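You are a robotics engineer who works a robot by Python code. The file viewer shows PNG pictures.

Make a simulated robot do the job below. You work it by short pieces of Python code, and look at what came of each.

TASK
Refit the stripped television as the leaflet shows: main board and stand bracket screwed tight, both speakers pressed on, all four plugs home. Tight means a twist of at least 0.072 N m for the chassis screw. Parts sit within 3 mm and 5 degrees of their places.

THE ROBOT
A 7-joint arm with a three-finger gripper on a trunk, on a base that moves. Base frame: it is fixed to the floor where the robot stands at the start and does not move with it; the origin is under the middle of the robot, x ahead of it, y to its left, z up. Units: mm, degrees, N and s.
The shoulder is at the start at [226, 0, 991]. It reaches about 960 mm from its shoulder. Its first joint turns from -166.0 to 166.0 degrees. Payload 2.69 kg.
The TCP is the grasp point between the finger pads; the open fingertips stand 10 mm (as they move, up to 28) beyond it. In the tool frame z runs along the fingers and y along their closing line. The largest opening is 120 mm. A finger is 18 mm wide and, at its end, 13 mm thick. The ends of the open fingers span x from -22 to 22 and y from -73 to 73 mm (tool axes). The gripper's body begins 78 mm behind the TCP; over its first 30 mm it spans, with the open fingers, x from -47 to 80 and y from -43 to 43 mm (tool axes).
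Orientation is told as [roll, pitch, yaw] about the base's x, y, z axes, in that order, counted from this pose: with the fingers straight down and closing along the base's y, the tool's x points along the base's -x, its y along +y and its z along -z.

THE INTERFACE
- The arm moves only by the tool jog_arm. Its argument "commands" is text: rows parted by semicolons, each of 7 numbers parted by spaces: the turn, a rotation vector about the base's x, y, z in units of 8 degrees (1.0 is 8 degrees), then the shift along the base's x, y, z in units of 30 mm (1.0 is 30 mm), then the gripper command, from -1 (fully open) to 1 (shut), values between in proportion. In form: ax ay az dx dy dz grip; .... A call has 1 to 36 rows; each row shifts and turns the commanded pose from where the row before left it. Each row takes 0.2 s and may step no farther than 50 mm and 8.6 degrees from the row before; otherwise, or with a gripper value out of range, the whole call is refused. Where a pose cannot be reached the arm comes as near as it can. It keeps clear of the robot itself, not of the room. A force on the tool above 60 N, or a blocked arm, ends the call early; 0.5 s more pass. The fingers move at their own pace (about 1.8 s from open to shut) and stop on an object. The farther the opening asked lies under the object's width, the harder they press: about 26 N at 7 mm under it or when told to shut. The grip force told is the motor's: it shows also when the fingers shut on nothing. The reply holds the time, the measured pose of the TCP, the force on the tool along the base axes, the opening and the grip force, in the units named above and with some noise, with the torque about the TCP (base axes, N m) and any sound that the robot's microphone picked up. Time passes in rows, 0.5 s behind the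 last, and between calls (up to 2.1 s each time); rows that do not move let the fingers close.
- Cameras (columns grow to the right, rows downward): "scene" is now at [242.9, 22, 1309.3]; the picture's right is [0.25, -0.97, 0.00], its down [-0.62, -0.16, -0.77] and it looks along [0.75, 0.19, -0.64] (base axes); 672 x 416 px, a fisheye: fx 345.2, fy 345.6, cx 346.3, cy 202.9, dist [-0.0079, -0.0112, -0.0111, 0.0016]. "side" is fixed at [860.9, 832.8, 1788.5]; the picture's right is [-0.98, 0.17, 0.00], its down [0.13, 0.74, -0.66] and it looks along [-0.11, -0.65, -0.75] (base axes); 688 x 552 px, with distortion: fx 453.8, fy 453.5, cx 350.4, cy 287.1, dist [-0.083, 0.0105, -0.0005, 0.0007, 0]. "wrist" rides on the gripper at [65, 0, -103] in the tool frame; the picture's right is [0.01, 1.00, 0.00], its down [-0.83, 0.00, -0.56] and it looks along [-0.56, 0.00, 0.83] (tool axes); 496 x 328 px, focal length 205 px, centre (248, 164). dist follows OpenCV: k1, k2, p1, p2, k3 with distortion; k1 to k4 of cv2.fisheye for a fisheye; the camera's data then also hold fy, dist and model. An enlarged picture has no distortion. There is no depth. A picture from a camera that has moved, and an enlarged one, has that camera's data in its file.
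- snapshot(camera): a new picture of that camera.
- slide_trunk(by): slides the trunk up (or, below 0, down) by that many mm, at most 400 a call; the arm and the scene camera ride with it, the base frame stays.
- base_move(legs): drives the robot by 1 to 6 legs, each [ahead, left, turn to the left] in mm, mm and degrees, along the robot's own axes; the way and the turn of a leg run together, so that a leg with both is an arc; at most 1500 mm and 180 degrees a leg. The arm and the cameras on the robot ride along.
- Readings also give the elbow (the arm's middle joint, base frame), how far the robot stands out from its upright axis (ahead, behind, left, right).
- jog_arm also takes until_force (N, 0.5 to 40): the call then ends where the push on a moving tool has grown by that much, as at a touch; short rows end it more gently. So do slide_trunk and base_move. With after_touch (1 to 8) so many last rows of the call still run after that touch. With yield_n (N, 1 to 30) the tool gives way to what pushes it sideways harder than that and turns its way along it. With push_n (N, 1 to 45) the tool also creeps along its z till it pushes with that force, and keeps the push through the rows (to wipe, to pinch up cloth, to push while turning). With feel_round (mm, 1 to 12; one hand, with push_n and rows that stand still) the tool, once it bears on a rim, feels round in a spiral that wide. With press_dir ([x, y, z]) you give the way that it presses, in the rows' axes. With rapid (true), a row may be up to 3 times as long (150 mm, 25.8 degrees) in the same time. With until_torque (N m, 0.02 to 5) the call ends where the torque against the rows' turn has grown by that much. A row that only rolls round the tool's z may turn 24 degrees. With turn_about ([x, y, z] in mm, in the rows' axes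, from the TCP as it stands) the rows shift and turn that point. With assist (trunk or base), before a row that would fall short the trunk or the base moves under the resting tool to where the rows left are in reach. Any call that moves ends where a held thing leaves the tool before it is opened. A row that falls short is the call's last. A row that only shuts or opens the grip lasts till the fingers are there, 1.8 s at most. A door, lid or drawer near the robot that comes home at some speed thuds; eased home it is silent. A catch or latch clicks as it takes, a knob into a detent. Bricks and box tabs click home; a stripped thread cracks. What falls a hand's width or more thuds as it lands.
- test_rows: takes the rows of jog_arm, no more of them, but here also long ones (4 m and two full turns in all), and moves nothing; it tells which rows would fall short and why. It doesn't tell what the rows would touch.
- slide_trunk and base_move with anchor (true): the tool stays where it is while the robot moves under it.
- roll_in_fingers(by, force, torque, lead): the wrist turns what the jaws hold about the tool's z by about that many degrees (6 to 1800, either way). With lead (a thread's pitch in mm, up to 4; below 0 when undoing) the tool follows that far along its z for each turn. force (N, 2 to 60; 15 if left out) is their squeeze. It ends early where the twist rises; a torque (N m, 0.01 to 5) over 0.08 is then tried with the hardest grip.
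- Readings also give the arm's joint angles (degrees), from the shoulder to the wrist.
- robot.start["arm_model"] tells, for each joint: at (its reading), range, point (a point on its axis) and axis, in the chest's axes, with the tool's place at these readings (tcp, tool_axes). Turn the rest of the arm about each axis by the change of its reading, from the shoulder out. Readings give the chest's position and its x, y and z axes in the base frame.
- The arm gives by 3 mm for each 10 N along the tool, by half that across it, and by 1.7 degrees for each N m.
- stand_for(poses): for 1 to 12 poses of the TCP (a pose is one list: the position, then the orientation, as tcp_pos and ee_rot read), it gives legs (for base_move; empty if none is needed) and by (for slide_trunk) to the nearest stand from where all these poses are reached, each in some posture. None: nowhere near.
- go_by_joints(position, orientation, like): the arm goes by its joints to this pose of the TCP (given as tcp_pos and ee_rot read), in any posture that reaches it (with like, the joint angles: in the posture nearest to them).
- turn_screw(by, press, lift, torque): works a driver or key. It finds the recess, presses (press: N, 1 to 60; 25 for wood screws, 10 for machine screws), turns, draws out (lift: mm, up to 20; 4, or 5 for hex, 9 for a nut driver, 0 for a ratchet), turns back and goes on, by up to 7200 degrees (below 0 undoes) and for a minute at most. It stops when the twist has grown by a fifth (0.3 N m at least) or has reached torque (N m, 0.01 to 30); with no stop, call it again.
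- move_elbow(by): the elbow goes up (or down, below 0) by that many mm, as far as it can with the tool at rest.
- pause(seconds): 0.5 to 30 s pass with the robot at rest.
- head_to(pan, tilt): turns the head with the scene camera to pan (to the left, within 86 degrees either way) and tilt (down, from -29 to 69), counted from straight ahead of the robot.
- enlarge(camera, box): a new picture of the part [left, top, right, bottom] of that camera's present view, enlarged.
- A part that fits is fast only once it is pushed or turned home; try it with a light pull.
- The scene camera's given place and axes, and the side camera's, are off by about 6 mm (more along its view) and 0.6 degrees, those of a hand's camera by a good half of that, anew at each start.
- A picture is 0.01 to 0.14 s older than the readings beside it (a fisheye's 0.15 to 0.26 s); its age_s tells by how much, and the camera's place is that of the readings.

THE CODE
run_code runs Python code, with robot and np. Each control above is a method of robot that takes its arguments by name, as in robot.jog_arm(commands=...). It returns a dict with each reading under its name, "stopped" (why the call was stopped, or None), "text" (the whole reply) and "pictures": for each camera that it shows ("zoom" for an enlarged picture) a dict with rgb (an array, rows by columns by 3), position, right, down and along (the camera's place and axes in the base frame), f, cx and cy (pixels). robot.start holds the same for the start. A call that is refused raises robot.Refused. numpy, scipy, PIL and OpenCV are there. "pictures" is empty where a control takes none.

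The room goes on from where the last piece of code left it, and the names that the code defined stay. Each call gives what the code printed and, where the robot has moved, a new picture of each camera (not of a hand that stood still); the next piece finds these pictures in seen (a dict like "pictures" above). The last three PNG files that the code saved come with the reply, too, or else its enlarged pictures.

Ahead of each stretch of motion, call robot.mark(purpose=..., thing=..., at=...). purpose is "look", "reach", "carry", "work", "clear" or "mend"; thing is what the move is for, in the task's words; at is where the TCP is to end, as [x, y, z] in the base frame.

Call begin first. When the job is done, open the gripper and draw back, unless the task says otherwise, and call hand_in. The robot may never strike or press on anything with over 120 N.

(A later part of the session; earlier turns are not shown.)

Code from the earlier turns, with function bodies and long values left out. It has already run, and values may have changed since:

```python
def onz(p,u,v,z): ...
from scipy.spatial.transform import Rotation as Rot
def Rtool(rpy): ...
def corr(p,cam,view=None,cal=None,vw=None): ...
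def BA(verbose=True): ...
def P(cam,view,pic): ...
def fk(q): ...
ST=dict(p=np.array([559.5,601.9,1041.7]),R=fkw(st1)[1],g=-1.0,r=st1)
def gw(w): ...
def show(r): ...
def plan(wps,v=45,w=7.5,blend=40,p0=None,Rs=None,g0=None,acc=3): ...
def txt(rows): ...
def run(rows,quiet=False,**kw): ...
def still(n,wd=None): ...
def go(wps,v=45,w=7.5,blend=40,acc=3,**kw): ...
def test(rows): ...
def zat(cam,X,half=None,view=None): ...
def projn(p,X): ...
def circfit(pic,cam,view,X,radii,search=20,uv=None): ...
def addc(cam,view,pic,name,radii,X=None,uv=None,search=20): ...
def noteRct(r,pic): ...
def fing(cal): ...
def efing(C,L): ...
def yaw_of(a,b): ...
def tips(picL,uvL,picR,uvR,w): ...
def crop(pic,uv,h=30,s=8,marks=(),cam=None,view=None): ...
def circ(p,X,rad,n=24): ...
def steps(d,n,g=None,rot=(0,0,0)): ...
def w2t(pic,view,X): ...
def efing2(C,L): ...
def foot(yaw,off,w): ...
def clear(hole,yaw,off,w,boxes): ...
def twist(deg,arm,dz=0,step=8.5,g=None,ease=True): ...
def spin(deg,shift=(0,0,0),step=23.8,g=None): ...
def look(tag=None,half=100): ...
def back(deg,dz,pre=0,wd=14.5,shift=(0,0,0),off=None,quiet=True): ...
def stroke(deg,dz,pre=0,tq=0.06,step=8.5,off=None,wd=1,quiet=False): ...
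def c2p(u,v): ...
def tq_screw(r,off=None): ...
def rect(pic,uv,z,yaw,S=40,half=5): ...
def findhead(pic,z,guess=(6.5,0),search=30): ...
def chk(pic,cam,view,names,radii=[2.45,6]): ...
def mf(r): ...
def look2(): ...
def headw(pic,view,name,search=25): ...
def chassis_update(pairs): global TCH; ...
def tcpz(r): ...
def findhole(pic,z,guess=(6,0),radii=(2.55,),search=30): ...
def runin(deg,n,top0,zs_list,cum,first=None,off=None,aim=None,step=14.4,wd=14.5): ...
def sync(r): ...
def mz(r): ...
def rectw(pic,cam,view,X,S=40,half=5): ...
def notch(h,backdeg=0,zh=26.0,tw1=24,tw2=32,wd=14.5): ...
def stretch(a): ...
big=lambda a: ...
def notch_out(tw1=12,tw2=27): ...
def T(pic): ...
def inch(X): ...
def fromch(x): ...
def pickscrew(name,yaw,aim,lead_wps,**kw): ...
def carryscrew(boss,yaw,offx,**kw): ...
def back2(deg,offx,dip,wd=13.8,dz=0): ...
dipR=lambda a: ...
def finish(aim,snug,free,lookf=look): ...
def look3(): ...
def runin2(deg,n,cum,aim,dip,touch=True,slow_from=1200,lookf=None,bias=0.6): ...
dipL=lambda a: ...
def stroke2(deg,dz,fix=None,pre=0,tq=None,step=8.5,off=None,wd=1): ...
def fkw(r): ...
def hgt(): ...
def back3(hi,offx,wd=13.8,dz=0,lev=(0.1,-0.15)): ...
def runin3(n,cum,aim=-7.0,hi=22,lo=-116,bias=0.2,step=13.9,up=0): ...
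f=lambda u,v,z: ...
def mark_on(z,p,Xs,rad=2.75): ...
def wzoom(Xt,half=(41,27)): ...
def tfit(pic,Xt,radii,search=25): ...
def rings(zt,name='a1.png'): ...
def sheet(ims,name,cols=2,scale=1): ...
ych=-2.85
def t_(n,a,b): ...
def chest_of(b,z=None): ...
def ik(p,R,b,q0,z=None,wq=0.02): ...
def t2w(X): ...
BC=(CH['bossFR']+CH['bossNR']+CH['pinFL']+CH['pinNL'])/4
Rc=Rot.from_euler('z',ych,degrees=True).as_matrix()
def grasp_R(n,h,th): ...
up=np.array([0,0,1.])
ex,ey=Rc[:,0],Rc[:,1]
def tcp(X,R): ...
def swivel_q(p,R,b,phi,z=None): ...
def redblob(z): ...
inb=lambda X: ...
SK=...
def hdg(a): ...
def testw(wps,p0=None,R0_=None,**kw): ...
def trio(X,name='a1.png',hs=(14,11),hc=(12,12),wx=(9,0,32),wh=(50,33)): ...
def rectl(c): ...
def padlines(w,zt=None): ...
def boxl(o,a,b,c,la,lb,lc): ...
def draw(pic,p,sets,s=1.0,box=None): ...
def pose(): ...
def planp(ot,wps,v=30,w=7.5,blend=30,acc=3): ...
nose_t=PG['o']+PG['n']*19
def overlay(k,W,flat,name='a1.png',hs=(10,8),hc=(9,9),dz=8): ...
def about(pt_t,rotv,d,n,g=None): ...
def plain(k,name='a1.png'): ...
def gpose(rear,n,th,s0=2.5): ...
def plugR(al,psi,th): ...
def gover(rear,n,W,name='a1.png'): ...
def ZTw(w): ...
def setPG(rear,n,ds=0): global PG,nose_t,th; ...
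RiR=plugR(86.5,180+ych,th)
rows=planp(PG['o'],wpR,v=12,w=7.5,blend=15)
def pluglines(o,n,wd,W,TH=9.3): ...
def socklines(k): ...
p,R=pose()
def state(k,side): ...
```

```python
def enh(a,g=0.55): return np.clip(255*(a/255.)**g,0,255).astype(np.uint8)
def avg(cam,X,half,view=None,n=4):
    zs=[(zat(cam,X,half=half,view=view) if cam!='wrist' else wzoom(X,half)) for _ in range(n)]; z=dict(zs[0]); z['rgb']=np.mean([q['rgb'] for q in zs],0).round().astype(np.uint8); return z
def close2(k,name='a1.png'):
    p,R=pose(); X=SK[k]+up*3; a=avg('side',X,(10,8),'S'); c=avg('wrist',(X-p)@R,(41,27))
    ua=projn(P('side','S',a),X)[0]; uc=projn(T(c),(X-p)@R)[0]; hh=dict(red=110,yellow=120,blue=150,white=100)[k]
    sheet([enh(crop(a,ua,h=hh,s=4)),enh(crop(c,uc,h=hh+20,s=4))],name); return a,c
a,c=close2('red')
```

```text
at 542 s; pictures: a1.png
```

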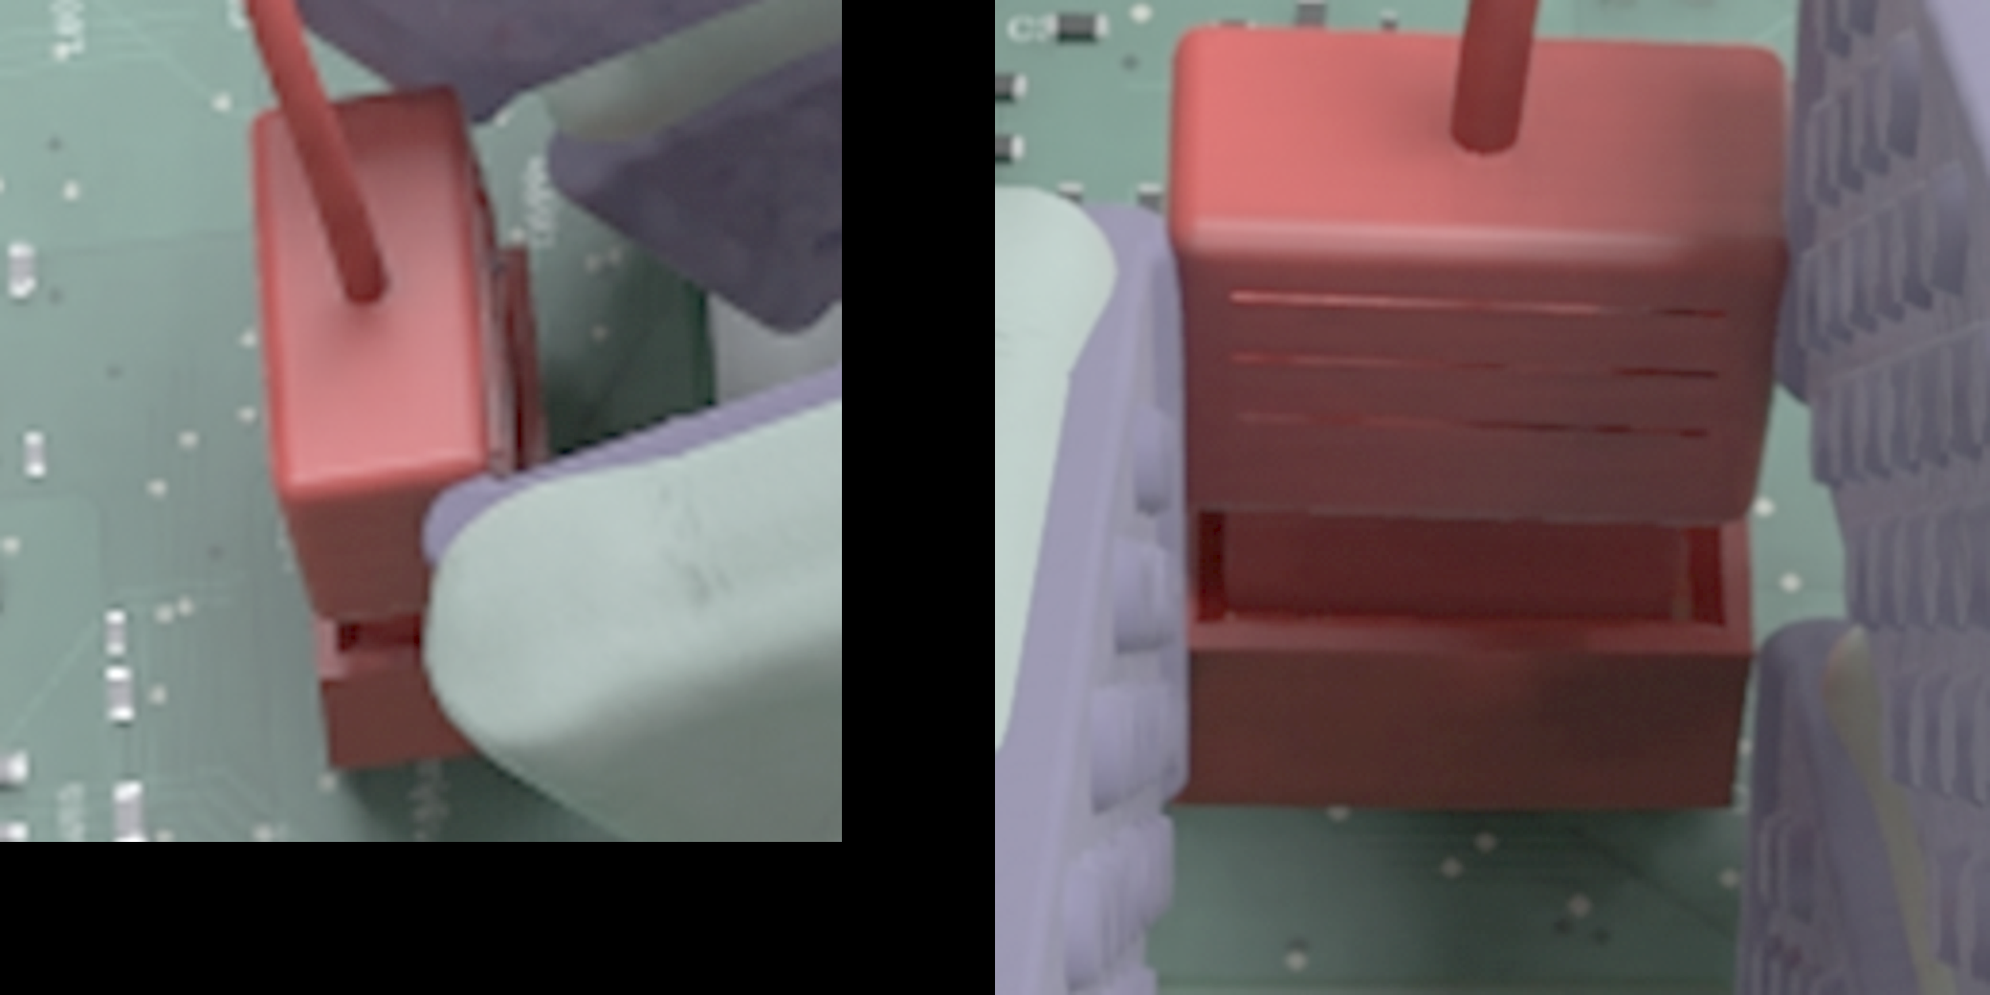

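```python
r=run(steps([0.9,0,-2.2],4)+still(3))
state('red',-1); a,c=close2('red')
```

```text
t 543.7 tcp [830.4, 381.8, 857.6] [0.7, 61.9, 177.8] fk [831.32 382.16 856.61] [  0.75  61.71 177.76] cmd [831.74 382.12 852.7 ] [  0.6   60.98 177.66] 
  F [1.1, -0.3, 8.8] T [-0.04, -0.26, -0.01] w 18.4 gf 22.8 q [91.5, 100.0, -98.0, 146.4, 24.7, -55.7, -94.1] elbow [394.2, 126.4, 1049.7] stop: None
  >> mean force: [0.42, -0.57, 8.9]
  >> joints allow a turn about the tool's z of: [350.0, -30.0]
nose [ 1.8   0.45 -2.09] thumb corner [ 0.94  0.59 14.51] pad edge over board edge -1.5895714589586714 lean 61.809209709505645 body low [740. 387. 852.]
at 544 s; pictures: scene, wrist, side, a1.png
```

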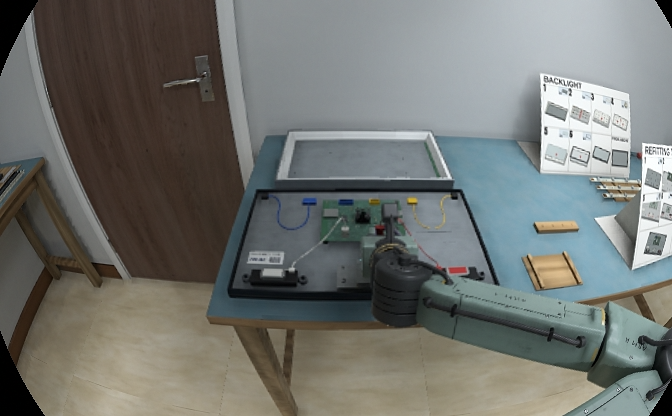

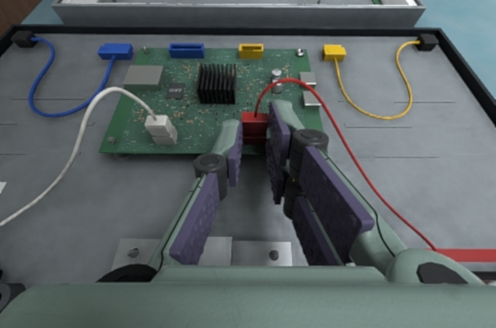

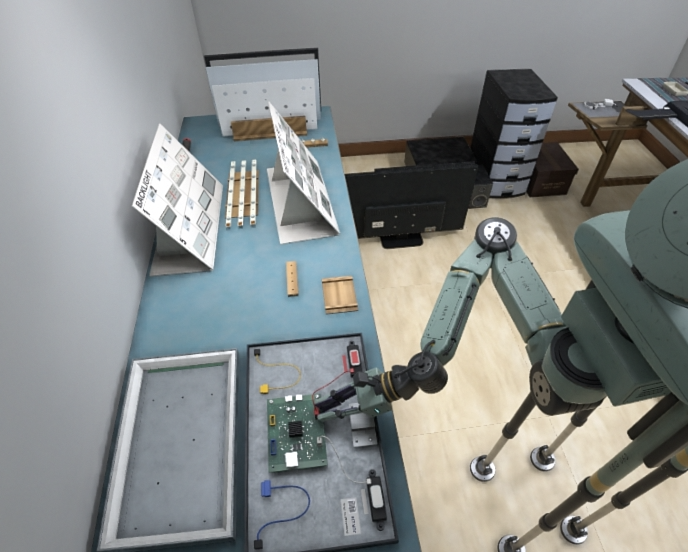

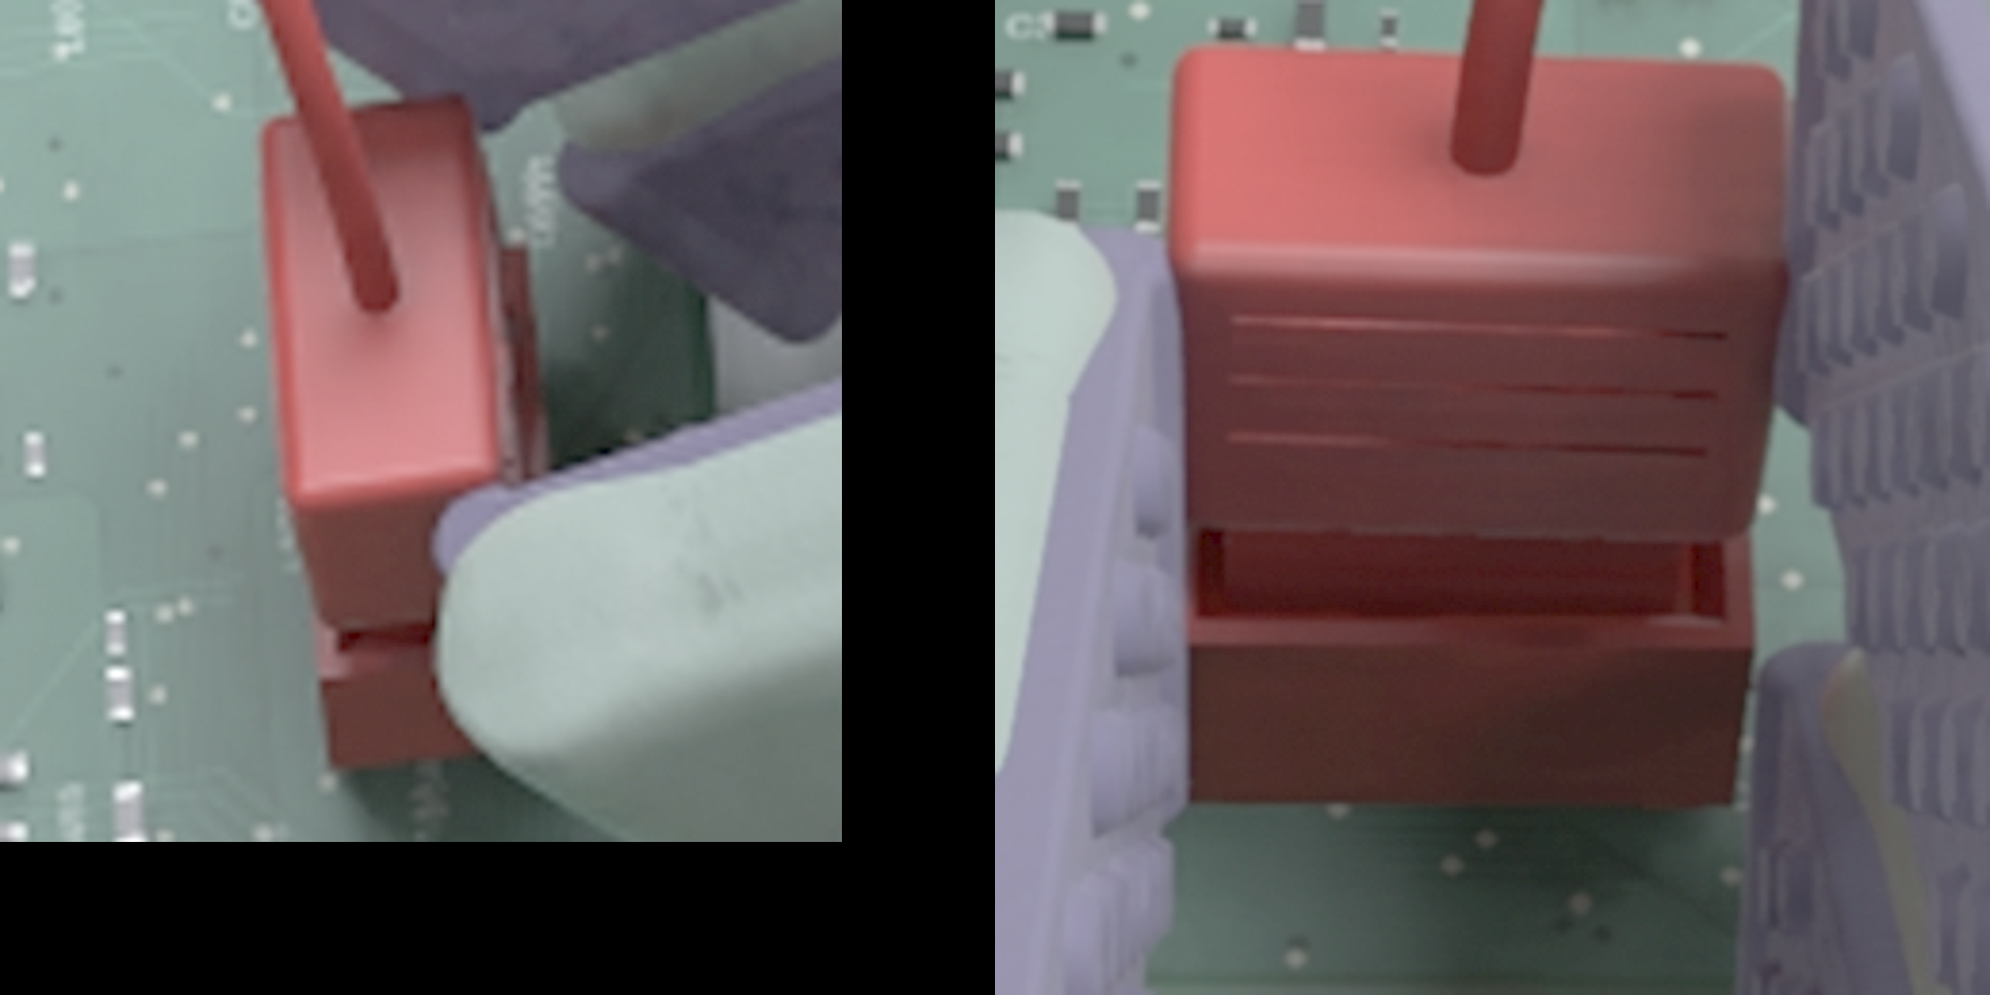

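```python
gp_t=np.array([6.4,0,27.3])
r=run(about(gp_t,ey*5,[-0.4,0,-3.0],6)+still(3))
state('red',-1); a,c=close2('red')
```

```text
t 545.6 tcp [831.4, 381.4, 855.8] [0.2, 56.4, 177.4] fk [831.94 383.02 856.2 ] [  0.22  56.42 177.46] cmd [832.11 382.08 852.02] [  0.52  55.98 177.6 ] 
  F [0.0, -0.3, 7.6] T [-0.05, -0.27, 0.02] w 18.1 gf 22.5 q [90.3, 104.7, -95.7, 144.6, 34.9, -53.6, -95.8] elbow [400.2, 134.7, 1080.0] stop: None
  >> mean force: [0.49, 0.5, 8.18]
  >> joints allow a turn about the tool's z of: [350.0, -20.0]
  >> heard: snap
nose [ 0.32  1.17 -5.68] thumb corner [ 1.    1.17 10.94] pad edge over board edge -0.34809036954136907 lean 56.41056883030381 body low [741. 387. 860.]
at 546 s; pictures: scene, wrist, side, a1.png
```

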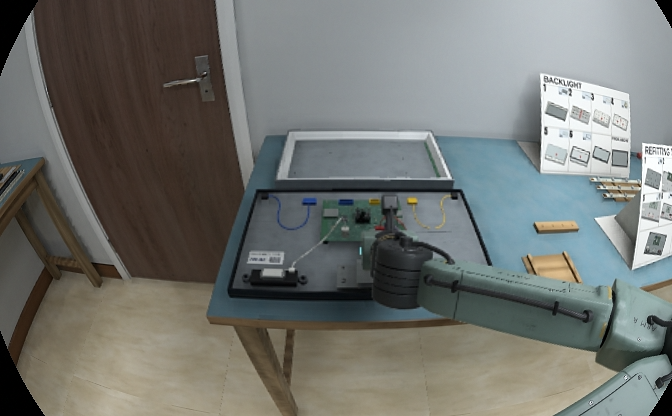

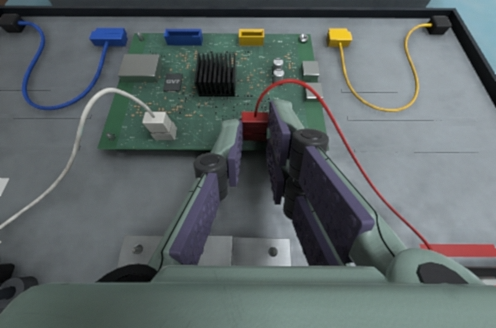

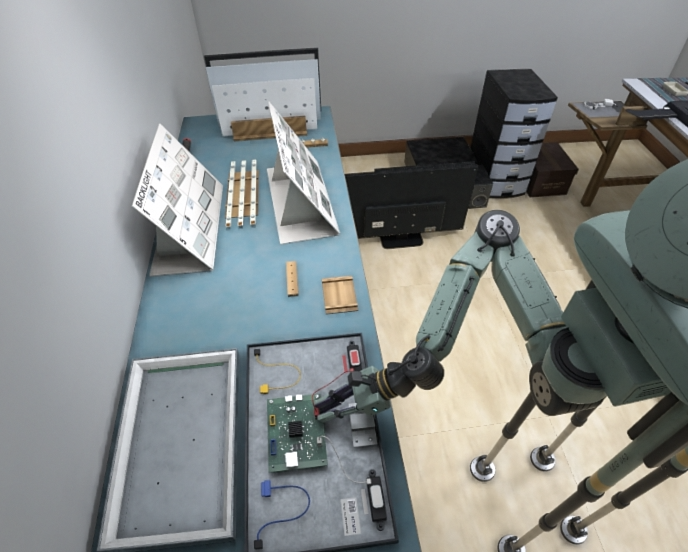

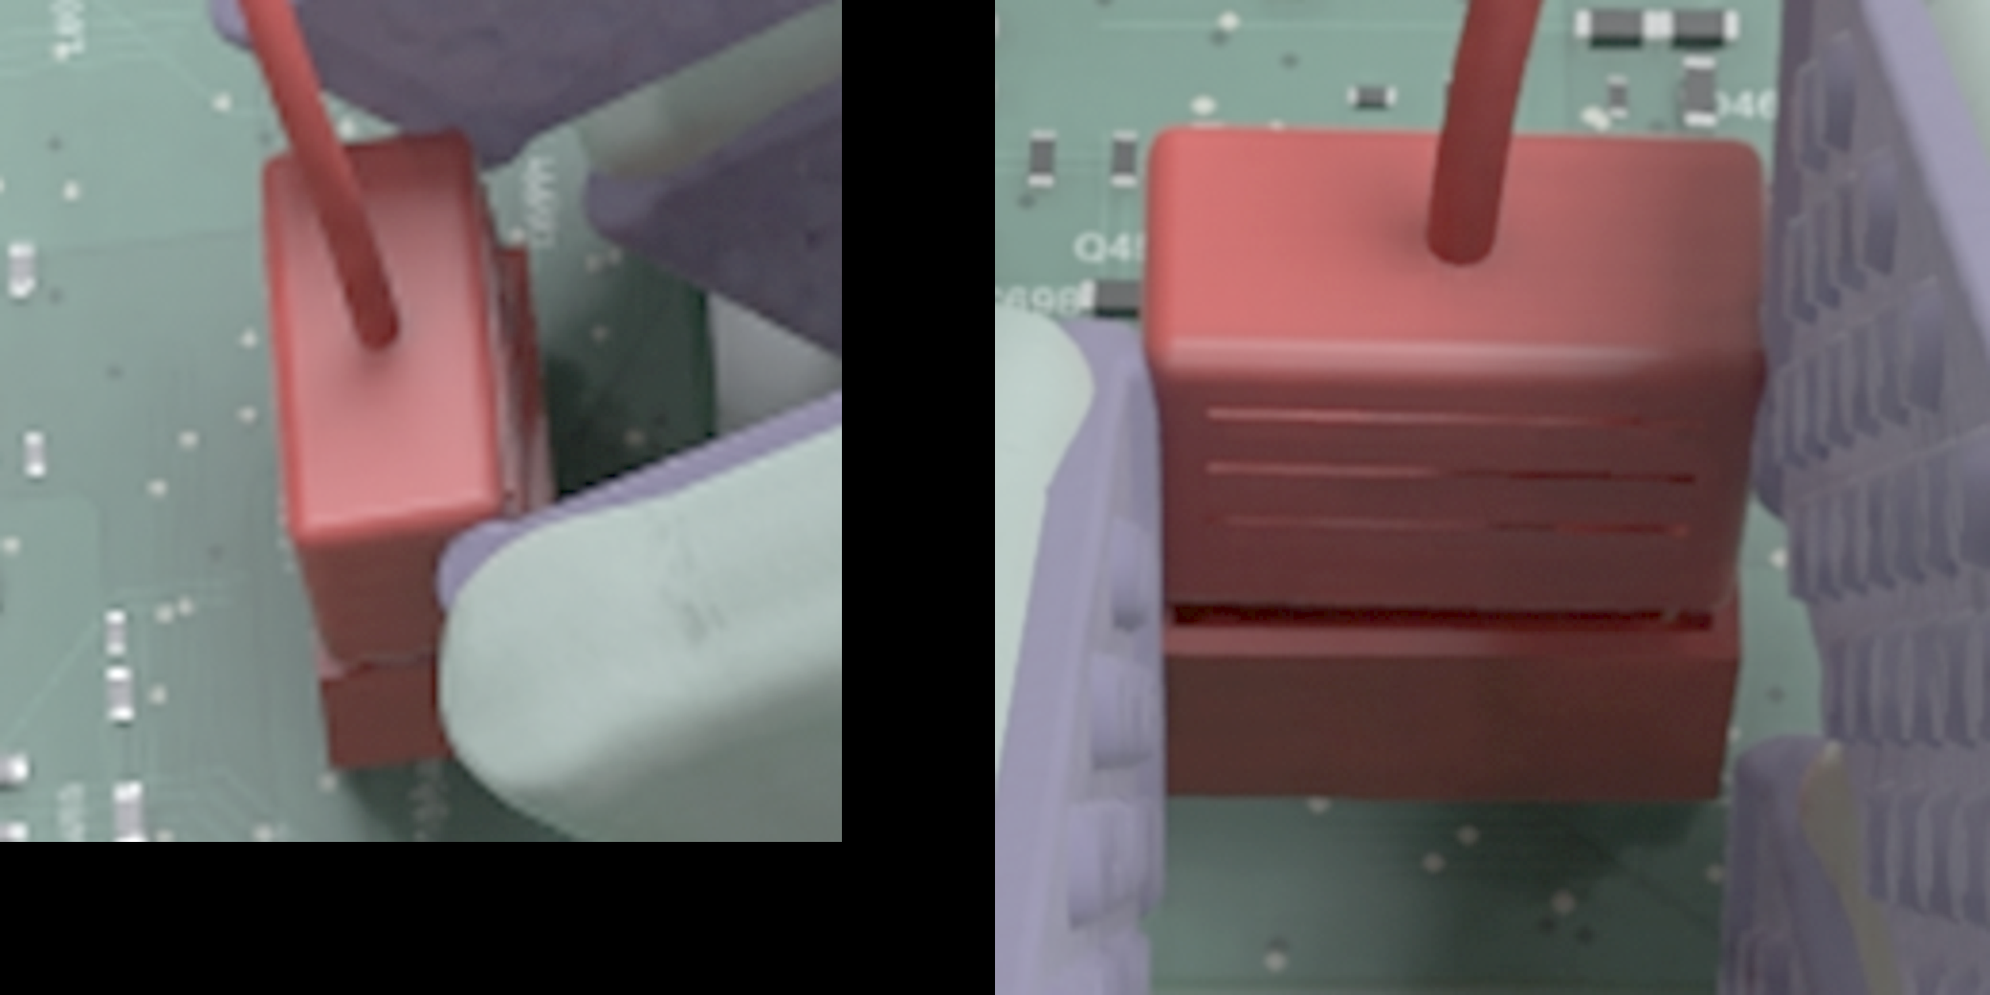

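```python
r=run(steps([-1.0,0,-0.6],2)+still(2)); state('red',-1)
r=run(steps([0,0,6.2],4)+still(3)); state('red',-1); a,c=close2('red')
zy=zat('side',[973,290,820],half=(14,11),view='S'); zb=zat('side',[983,521,820],half=(14,11),view='S'); zs=zat('side',(SK['yellow']+SK['blue'])/2,half=(24,20),view='S'); sheet([zy,zb,zs],'a2.png')
```

```text
t 546.5 tcp [830.0, 382.4, 856.2] [0.3, 56.5, 177.5] fk [831.2  382.26 855.09] [  0.28  56.43 177.39] cmd [831.11 382.08 851.42] [  0.52  55.98 177.6 ] 
  F [0.8, 0.5, 8.6] T [-0.07, -0.28, 0.01] w 18.1 gf 23.1 q [90.4, 104.6, -95.9, 144.7, 34.6, -53.7, -95.7] elbow [396.0, 135.9, 1081.5] stop: None
  >> mean force: [0.52, -0.69, 8.94]
  >> joints allow a turn about the tool's z of: [350.0, -20.0]
nose [-0.59  0.9  -6.3 ] thumb corner [ 0.07  0.91 10.31] pad edge over board edge 0.3619294418208572 lean 56.464193642755916 body low [740. 387. 859.]
t 548.0 tcp [830.9, 382.4, 857.7] [0.2, 55.4, 177.3] fk [831.57 382.04 856.11] [  0.03  55.2  177.08] cmd [831.11 382.08 857.62] [  0.52  55.98 177.6 ] 
  F [-1.3, 0.1, -5.8] T [0.02, 0.2, 0.02] w 18.1 gf 23.1 q [90.3, 105.8, -95.1, 144.3, 37.3, -53.2, -96.2] elbow [396.7, 135.8, 1086.8] stop: None
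  >> mean force: [-0.16, 0.09, -5.27]
  >> joints allow a turn about the tool's z of: [350.0, -20.0]
nose [-0.58  0.76 -5.71] thumb corner [ 0.43  0.72 10.89] pad edge over board edge 1.2350204171505101 lean 55.29765424202741 body low [741. 387. 862.]
at 548 s; pictures: scene, wrist, side, a1.png, a2.png
```

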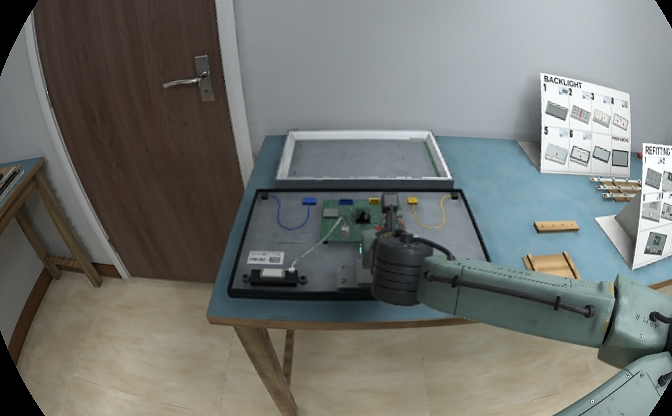

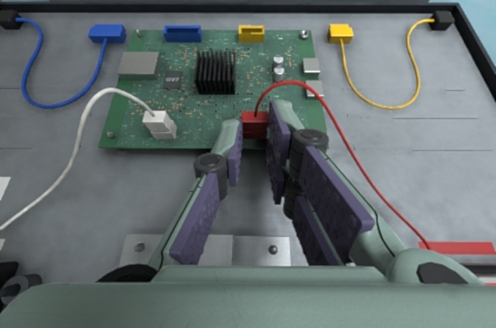

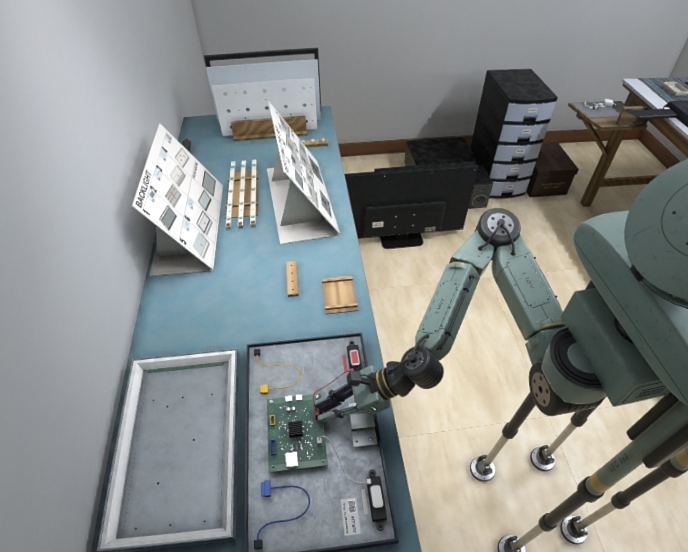

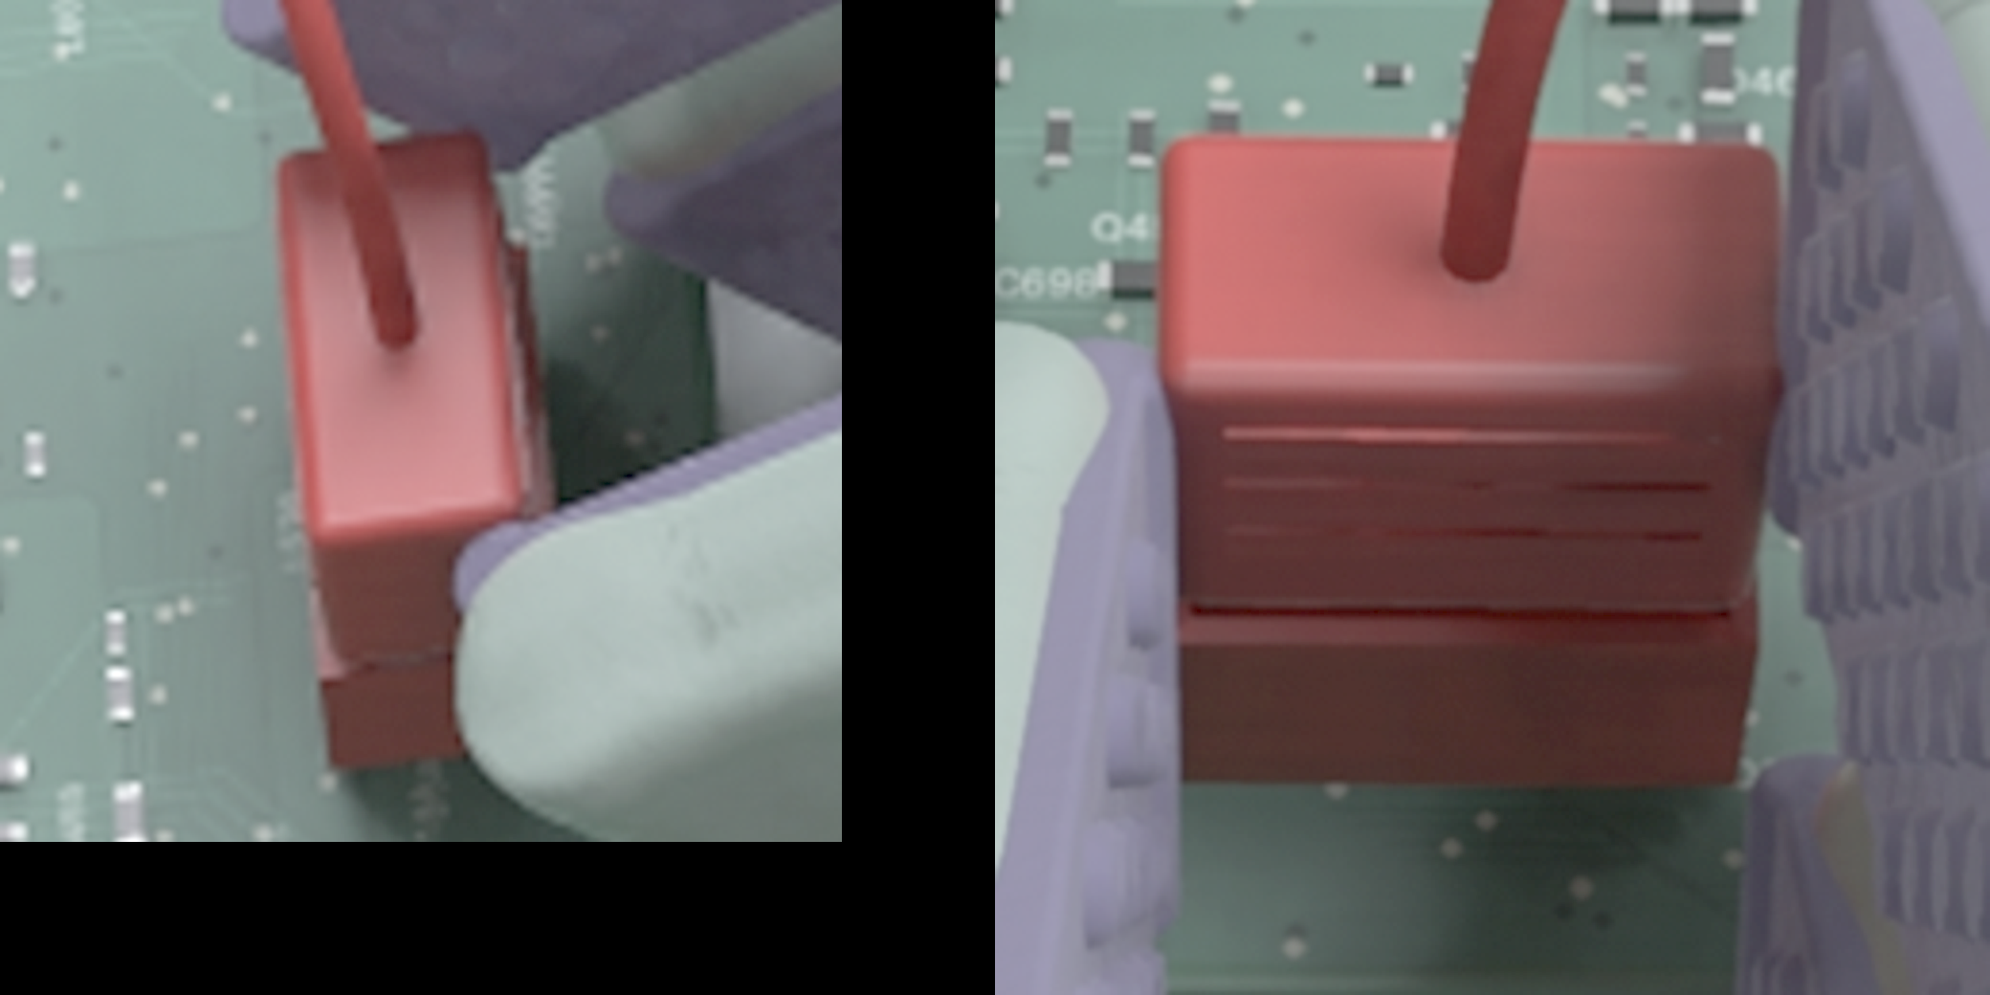

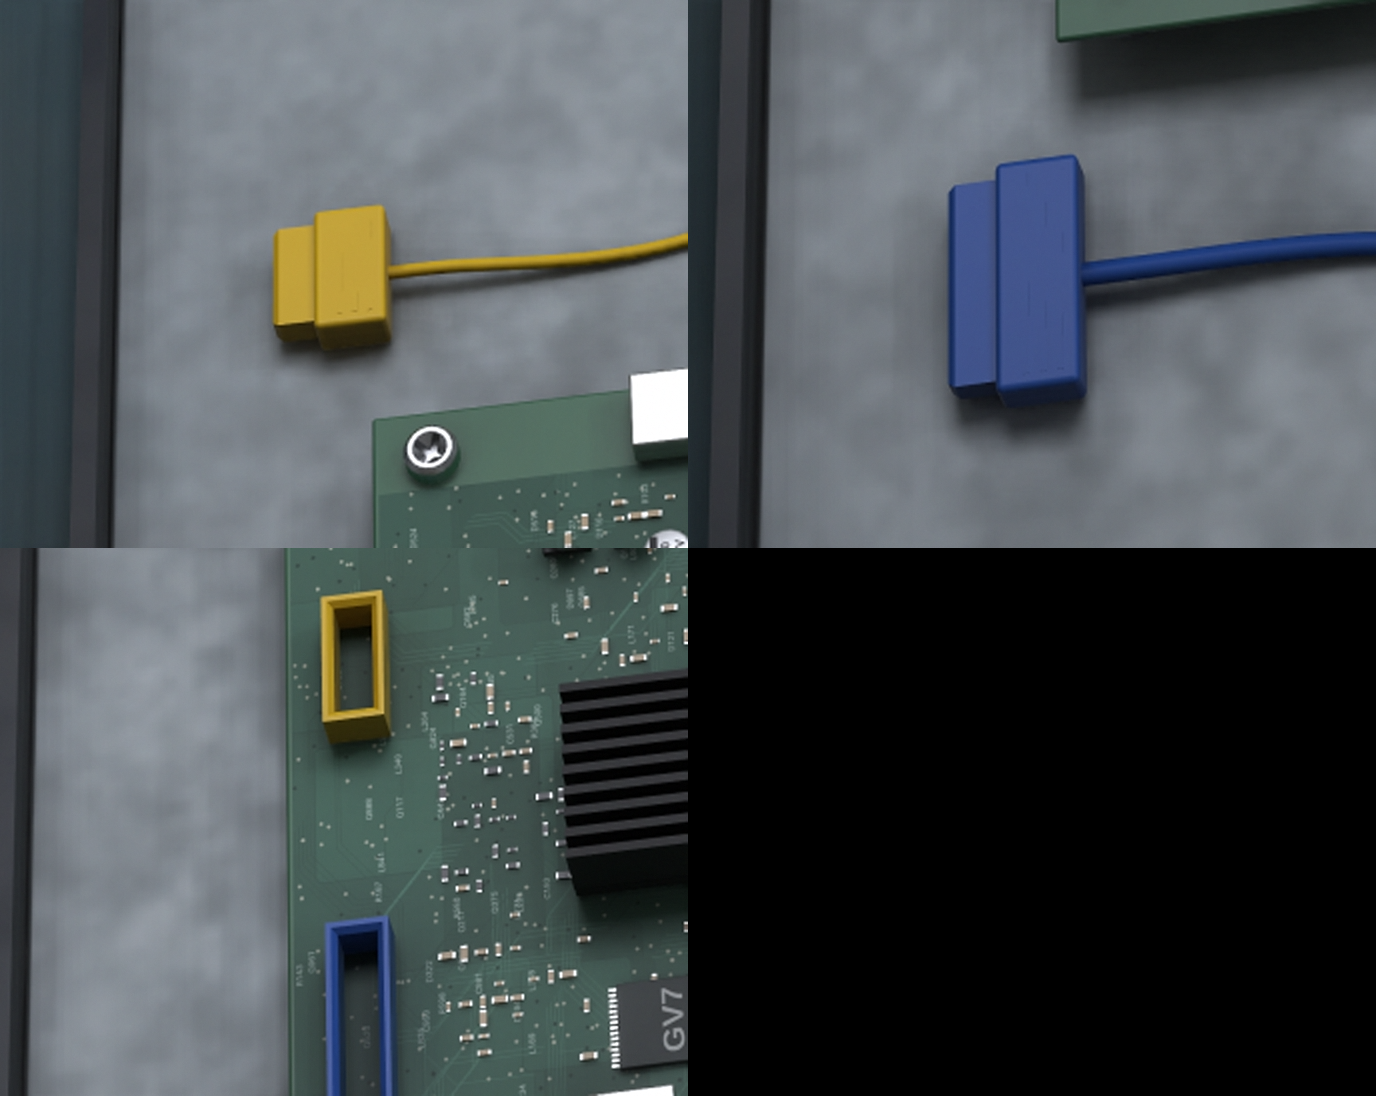

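```python
def flatplug(z,uv,o=(0,0)):
    pz=P('side','S',z); c=[onz(pz,u-o[0],v-o[1],824.2) for u,v in uv]; n=c[0]+c[3]-c[1]-c[2]; w=c[2]+c[3]-c[0]-c[1]
    a1=np.degrees(np.arctan2(n[1],n[0])); a2=np.degrees(np.arctan2(w[1],w[0]))-90; a=0.2*a1+0.8*a2; rear=np.mean(c,0)*[1,1,0]-hdg(a)*5.9+[0,0,815]
    print(a1,a2,np.linalg.norm(n)/2,np.linalg.norm(w)/2,rear,inb(rear)); return rear,hdg(a),a
rearY,nY,aY=flatplug(zy,((315,212),(383,205),(386,316),(318,323)))
rearB,nB,aB=flatplug(zb,((996,164),(1077,154),(1081,382),(998,391)),(688,0))
print('board corners',inb(onz(P('side','S',zy),372,420,827.7)),inb(onz(P('side','S',zb),1056-688,38,827.7)))
pz=P('side','S',zs); print('yellow',[inb(onz(pz,u,v-548,836.8))[:2] for u,v in((321,597),(382,590),(386,707),(324,714))],'blue',[inb(onz(pz,u,v-548,836.8))[:2] for u,v in((325,922),(389,915))],'edge',inb(onz(pz,286,750-548,827.7)))
zs2=zat('side',SK['blue'],half=(10,8),view='S'); sheet([draw(zs2,P('side','S',zs2),[(socklines('blue'),(255,255,0))],2,(200,100,500,450))],'a1.png',cols=1)
gY,RgY=gpose(rearY,nY,25.5); gB,RgB=gpose(rearB,nB,25.5); Ri_=plugR(86.5,ych,25.5)
for b in([362,410,0],[362,390,0]):
    print(b)
    for n,(p_,R_) in dict(Yg=(gY,RgY),Bg=(gB,RgB),Yh=(SK['yellow']+up*12-Ri_@nose_t,Ri_),Yi=(SK['yellow']-up*2-Ri_@nose_t,Ri_),Bh=(SK['blue']+up*12-Ri_@nose_t,Ri_)).items():
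        for phi in((15,) if n[1]=='g' else (45,60)):
            o=swivel_q(p_,R_,b,phi,z=1033); print(' ',n,phi,o[0].round(0),o[1].round(0),round(o[2]))
print(ST['r']['trunk travel left (down, up)'],ST['r']['robot x, y, heading'],ST['r']['chest position'])
```

```text
-3.3872470173177716 -1.692633827786338 11.41232411430705 21.018922160755764 [965.71 289.22 815.  ] [  60.43 -115.55  815.  ]
-3.657503664264034 -2.3558196429317206 11.81797428486581 31.71166084553073 [976.38 521.31 815.  ] [ 59.54 116.78 815.  ]
board corners [ 62.44 -84.18 827.7 ] [ 62.16  85.11 827.7 ]
yellow [array([ 55.13, -38.69]), array([ 44.85, -38.67]), array([ 44.53, -17.67]), array([ 54.84, -17.72])] blue [array([55.05, 18.09]), array([44.66, 18.22])] edge [ 62.38 -16.36 827.7 ]
[362, 410, 0]
  Yg 15 [  95.  106.  -89.  142. -101.   62. -124.] [ 593.   62. 1133.] 300
  Bg 15 [  49.  106.  -90.  141. -105.   80.  -82.] [ 842.  172. 1132.] 309
  Yh 45 [  32.  112. -131.   76.  -27.  115. -153.] [ 892.  250. 1146.] 611
  Yh 60 [  25.  118. -146.   76.  162.  248.   18.] [ 898.  290. 1177.] 611
  Yi 45 [  32.  111. -131.   76.  -27.  114. -153.] [ 895.  251. 1138.] 612
  Yi 60 [  24.  117. -146.   76.  161.  249.   18.] [ 901.  290. 1168.] 612
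  Bh 45 [  26.  112. -131.   76.  -22.  113. -148.] [ 908.  283. 1145.] 612
  Bh 60 [  19.  118. -146.   76.  167.  250.   23.] [ 909.  323. 1176.] 612
[362, 390, 0]
  Yg 15 [  92.  106.  -89.  143. -102.   63. -120.] [ 610.   43. 1133.] 293
  Bg 15 [  45.  106.  -90.  139. -105.   82.  -80.] [ 858.  171. 1132.] 318
  Yh 45 [  30.  112. -130.   76.  -25.  114. -151.] [ 897.  240. 1147.] 610
  Yh 60 [  23.  118. -146.   76.  163.  249.   20.] [ 901.  280. 1177.] 610
  Yi 45 [  30.  111. -131.   76.  -26.  113. -151.] [ 900.  240. 1139.] 611
  Yi 60 [  22.  117. -146.   76.  -17.  110. -160.] [ 905.  280. 1169.] 611
  Bh 45 [  24.  112. -131.   75.  -20.  112. -146.] [ 912.  274. 1145.] 613
  Bh 60 [  17.  118. -146.   75.  168.  250.   24.] [ 912.  314. 1175.] 613
[-568.0, 45.0] [141.0, 480.4, 0.3] [265.7, 483.1, 990.0]
at 548 s; pictures: a1.png
```

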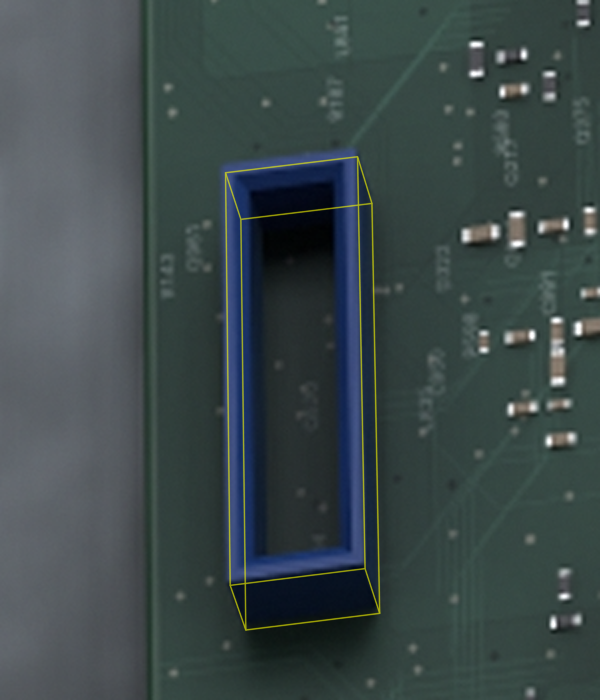

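```python
SK['blue']=BC*[1,1,0]+Rc@np.array([49.85,34.25,0])+[0,0,836.8]; SK['yellow']=BC*[1,1,0]+Rc@np.array([49.85,-28.2,0])+[0,0,836.8]
def socklines(k):
    W=dict(white=14.1,red=17.9,yellow=21.2,blue=32)[k]; return np.array(boxl(SK[k],-up,ey,ex,(0,9.1),W,10.1))
thY=26.0; gY,RgY=gpose(rearY,nY,thY,2.7)
dB=np.array([370-141.0,392-480.4,0]); pC=gY+[-5,0,55]-dB
p1=ST['p']+[0,0,-2.0]; R1=ST['R']
def leanR(lean,psi): return Rot.from_rotvec(np.radians(-lean)*ey).as_matrix()@Rtool([0,0,psi])
wps=[(p1-R1[:,2]*18+[0,0,12],leanR(48,177.5),28),([790,388,915],leanR(32,160),28),([770,385,925],leanR(26,80),28),(pC,RgY,28)]
rows=steps([0,0,-2.0],1)+still(1,26)+plan(wps,v=16,w=8.4,blend=20,p0=p1,g0=gw(26)); print(len(rows),pC); test(rows)
robot.mark(purpose='clear',thing='red plug',at=[float(x) for x in pC])
r=run(rows)
a=zat('side',SK['red'],half=(10,8),view='S'); b_=wzoom((SK['red']-pose()[0])@pose()[1])
sheet([crop(a,projn(P('side','S',a),SK['red'])[0],h=120,s=3),b_],'a1.png')
```

```text
28 [729.83 377.69 905.92]
28 every row is in reach
t 554.5 tcp [729.4, 378.6, 907.4] [0.1, -26.4, -2.3] fk [730.29 377.41 908.16] [  0.14 -26.44  -2.35] cmd [729.83 377.69 905.92] [ -0.   -26.    -2.03] 
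  F [-0.3, 0.3, 0.1] T [0.03, -0.01, 0.02] w 26.3 gf 0.1 q [97.8, 107.9, -69.4, 141.0, 96.4, -71.3, 52.4] elbow [354.5, 143.1, 1110.1] stop: None
  >> joints allow a turn about the tool's z of: [70.0, -220.0]
at 555 s; pictures: scene, wrist, side, a1.png
```

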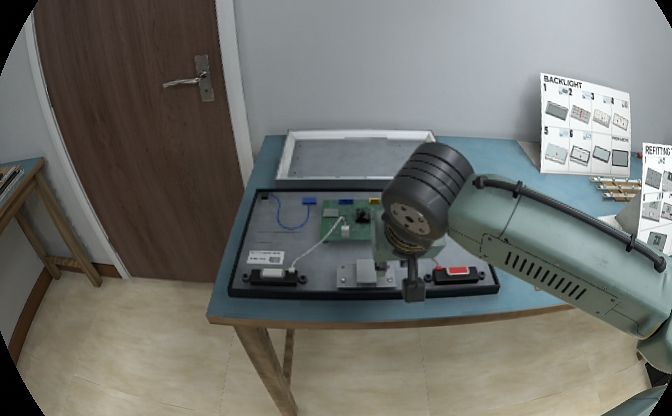

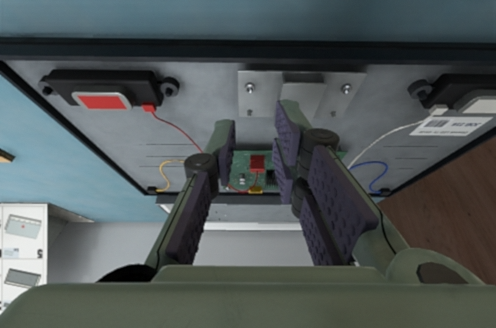

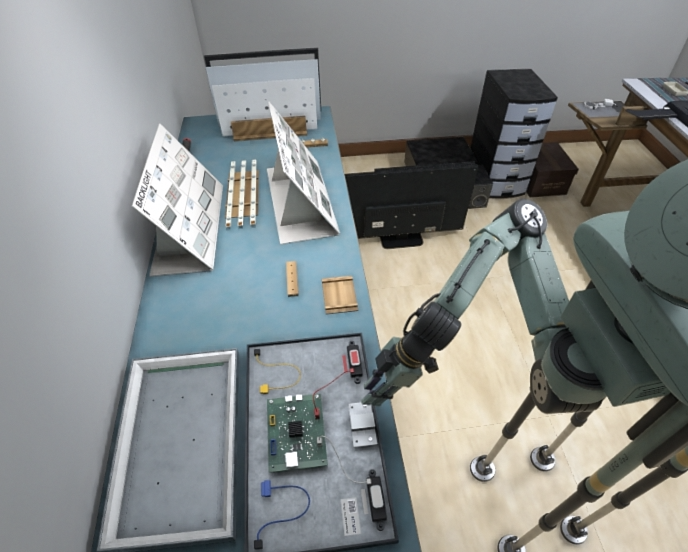

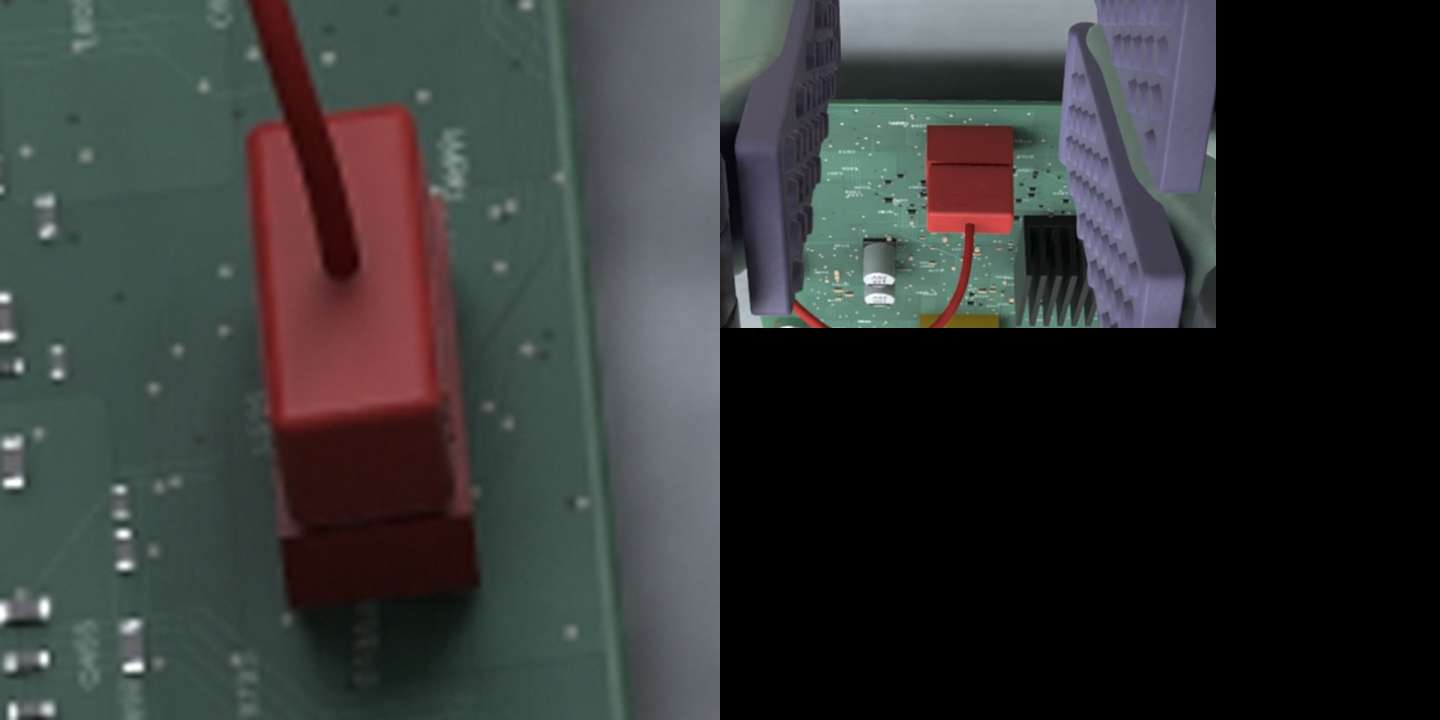

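```python
gB,RgB=gpose(rearB,nB,thY,2.7)
def virt(base,dz=42,al=86):
    sh=-np.array([base[0]-141.0,base[1]-480.4,dz]); Ri_=plugR(al,ych,thY); Rm=plugR(45,ych,thY); out=[]
    for g,Rg,k in((gY,RgY,'yellow'),(gB,RgB,'blue')):
        out+=[(g+sh,Rg,0),(g+sh+[20,0,45],Rm,0),(SK[k]+up*15-Ri_@nose_t+sh,Ri_,0),(SK[k]-up*3-Ri_@nose_t+sh,Ri_,0),(SK[k]+[30,0,70]+sh,Rm,0)]
    print(base); testw(out)
for b in([370,392],[360,392]): virt(b)
```

```text
[370, 392]
20 every row is in reach
[360, 392]
20 every row is in reach
at 555 s; pictures: scene, wrist, side
```

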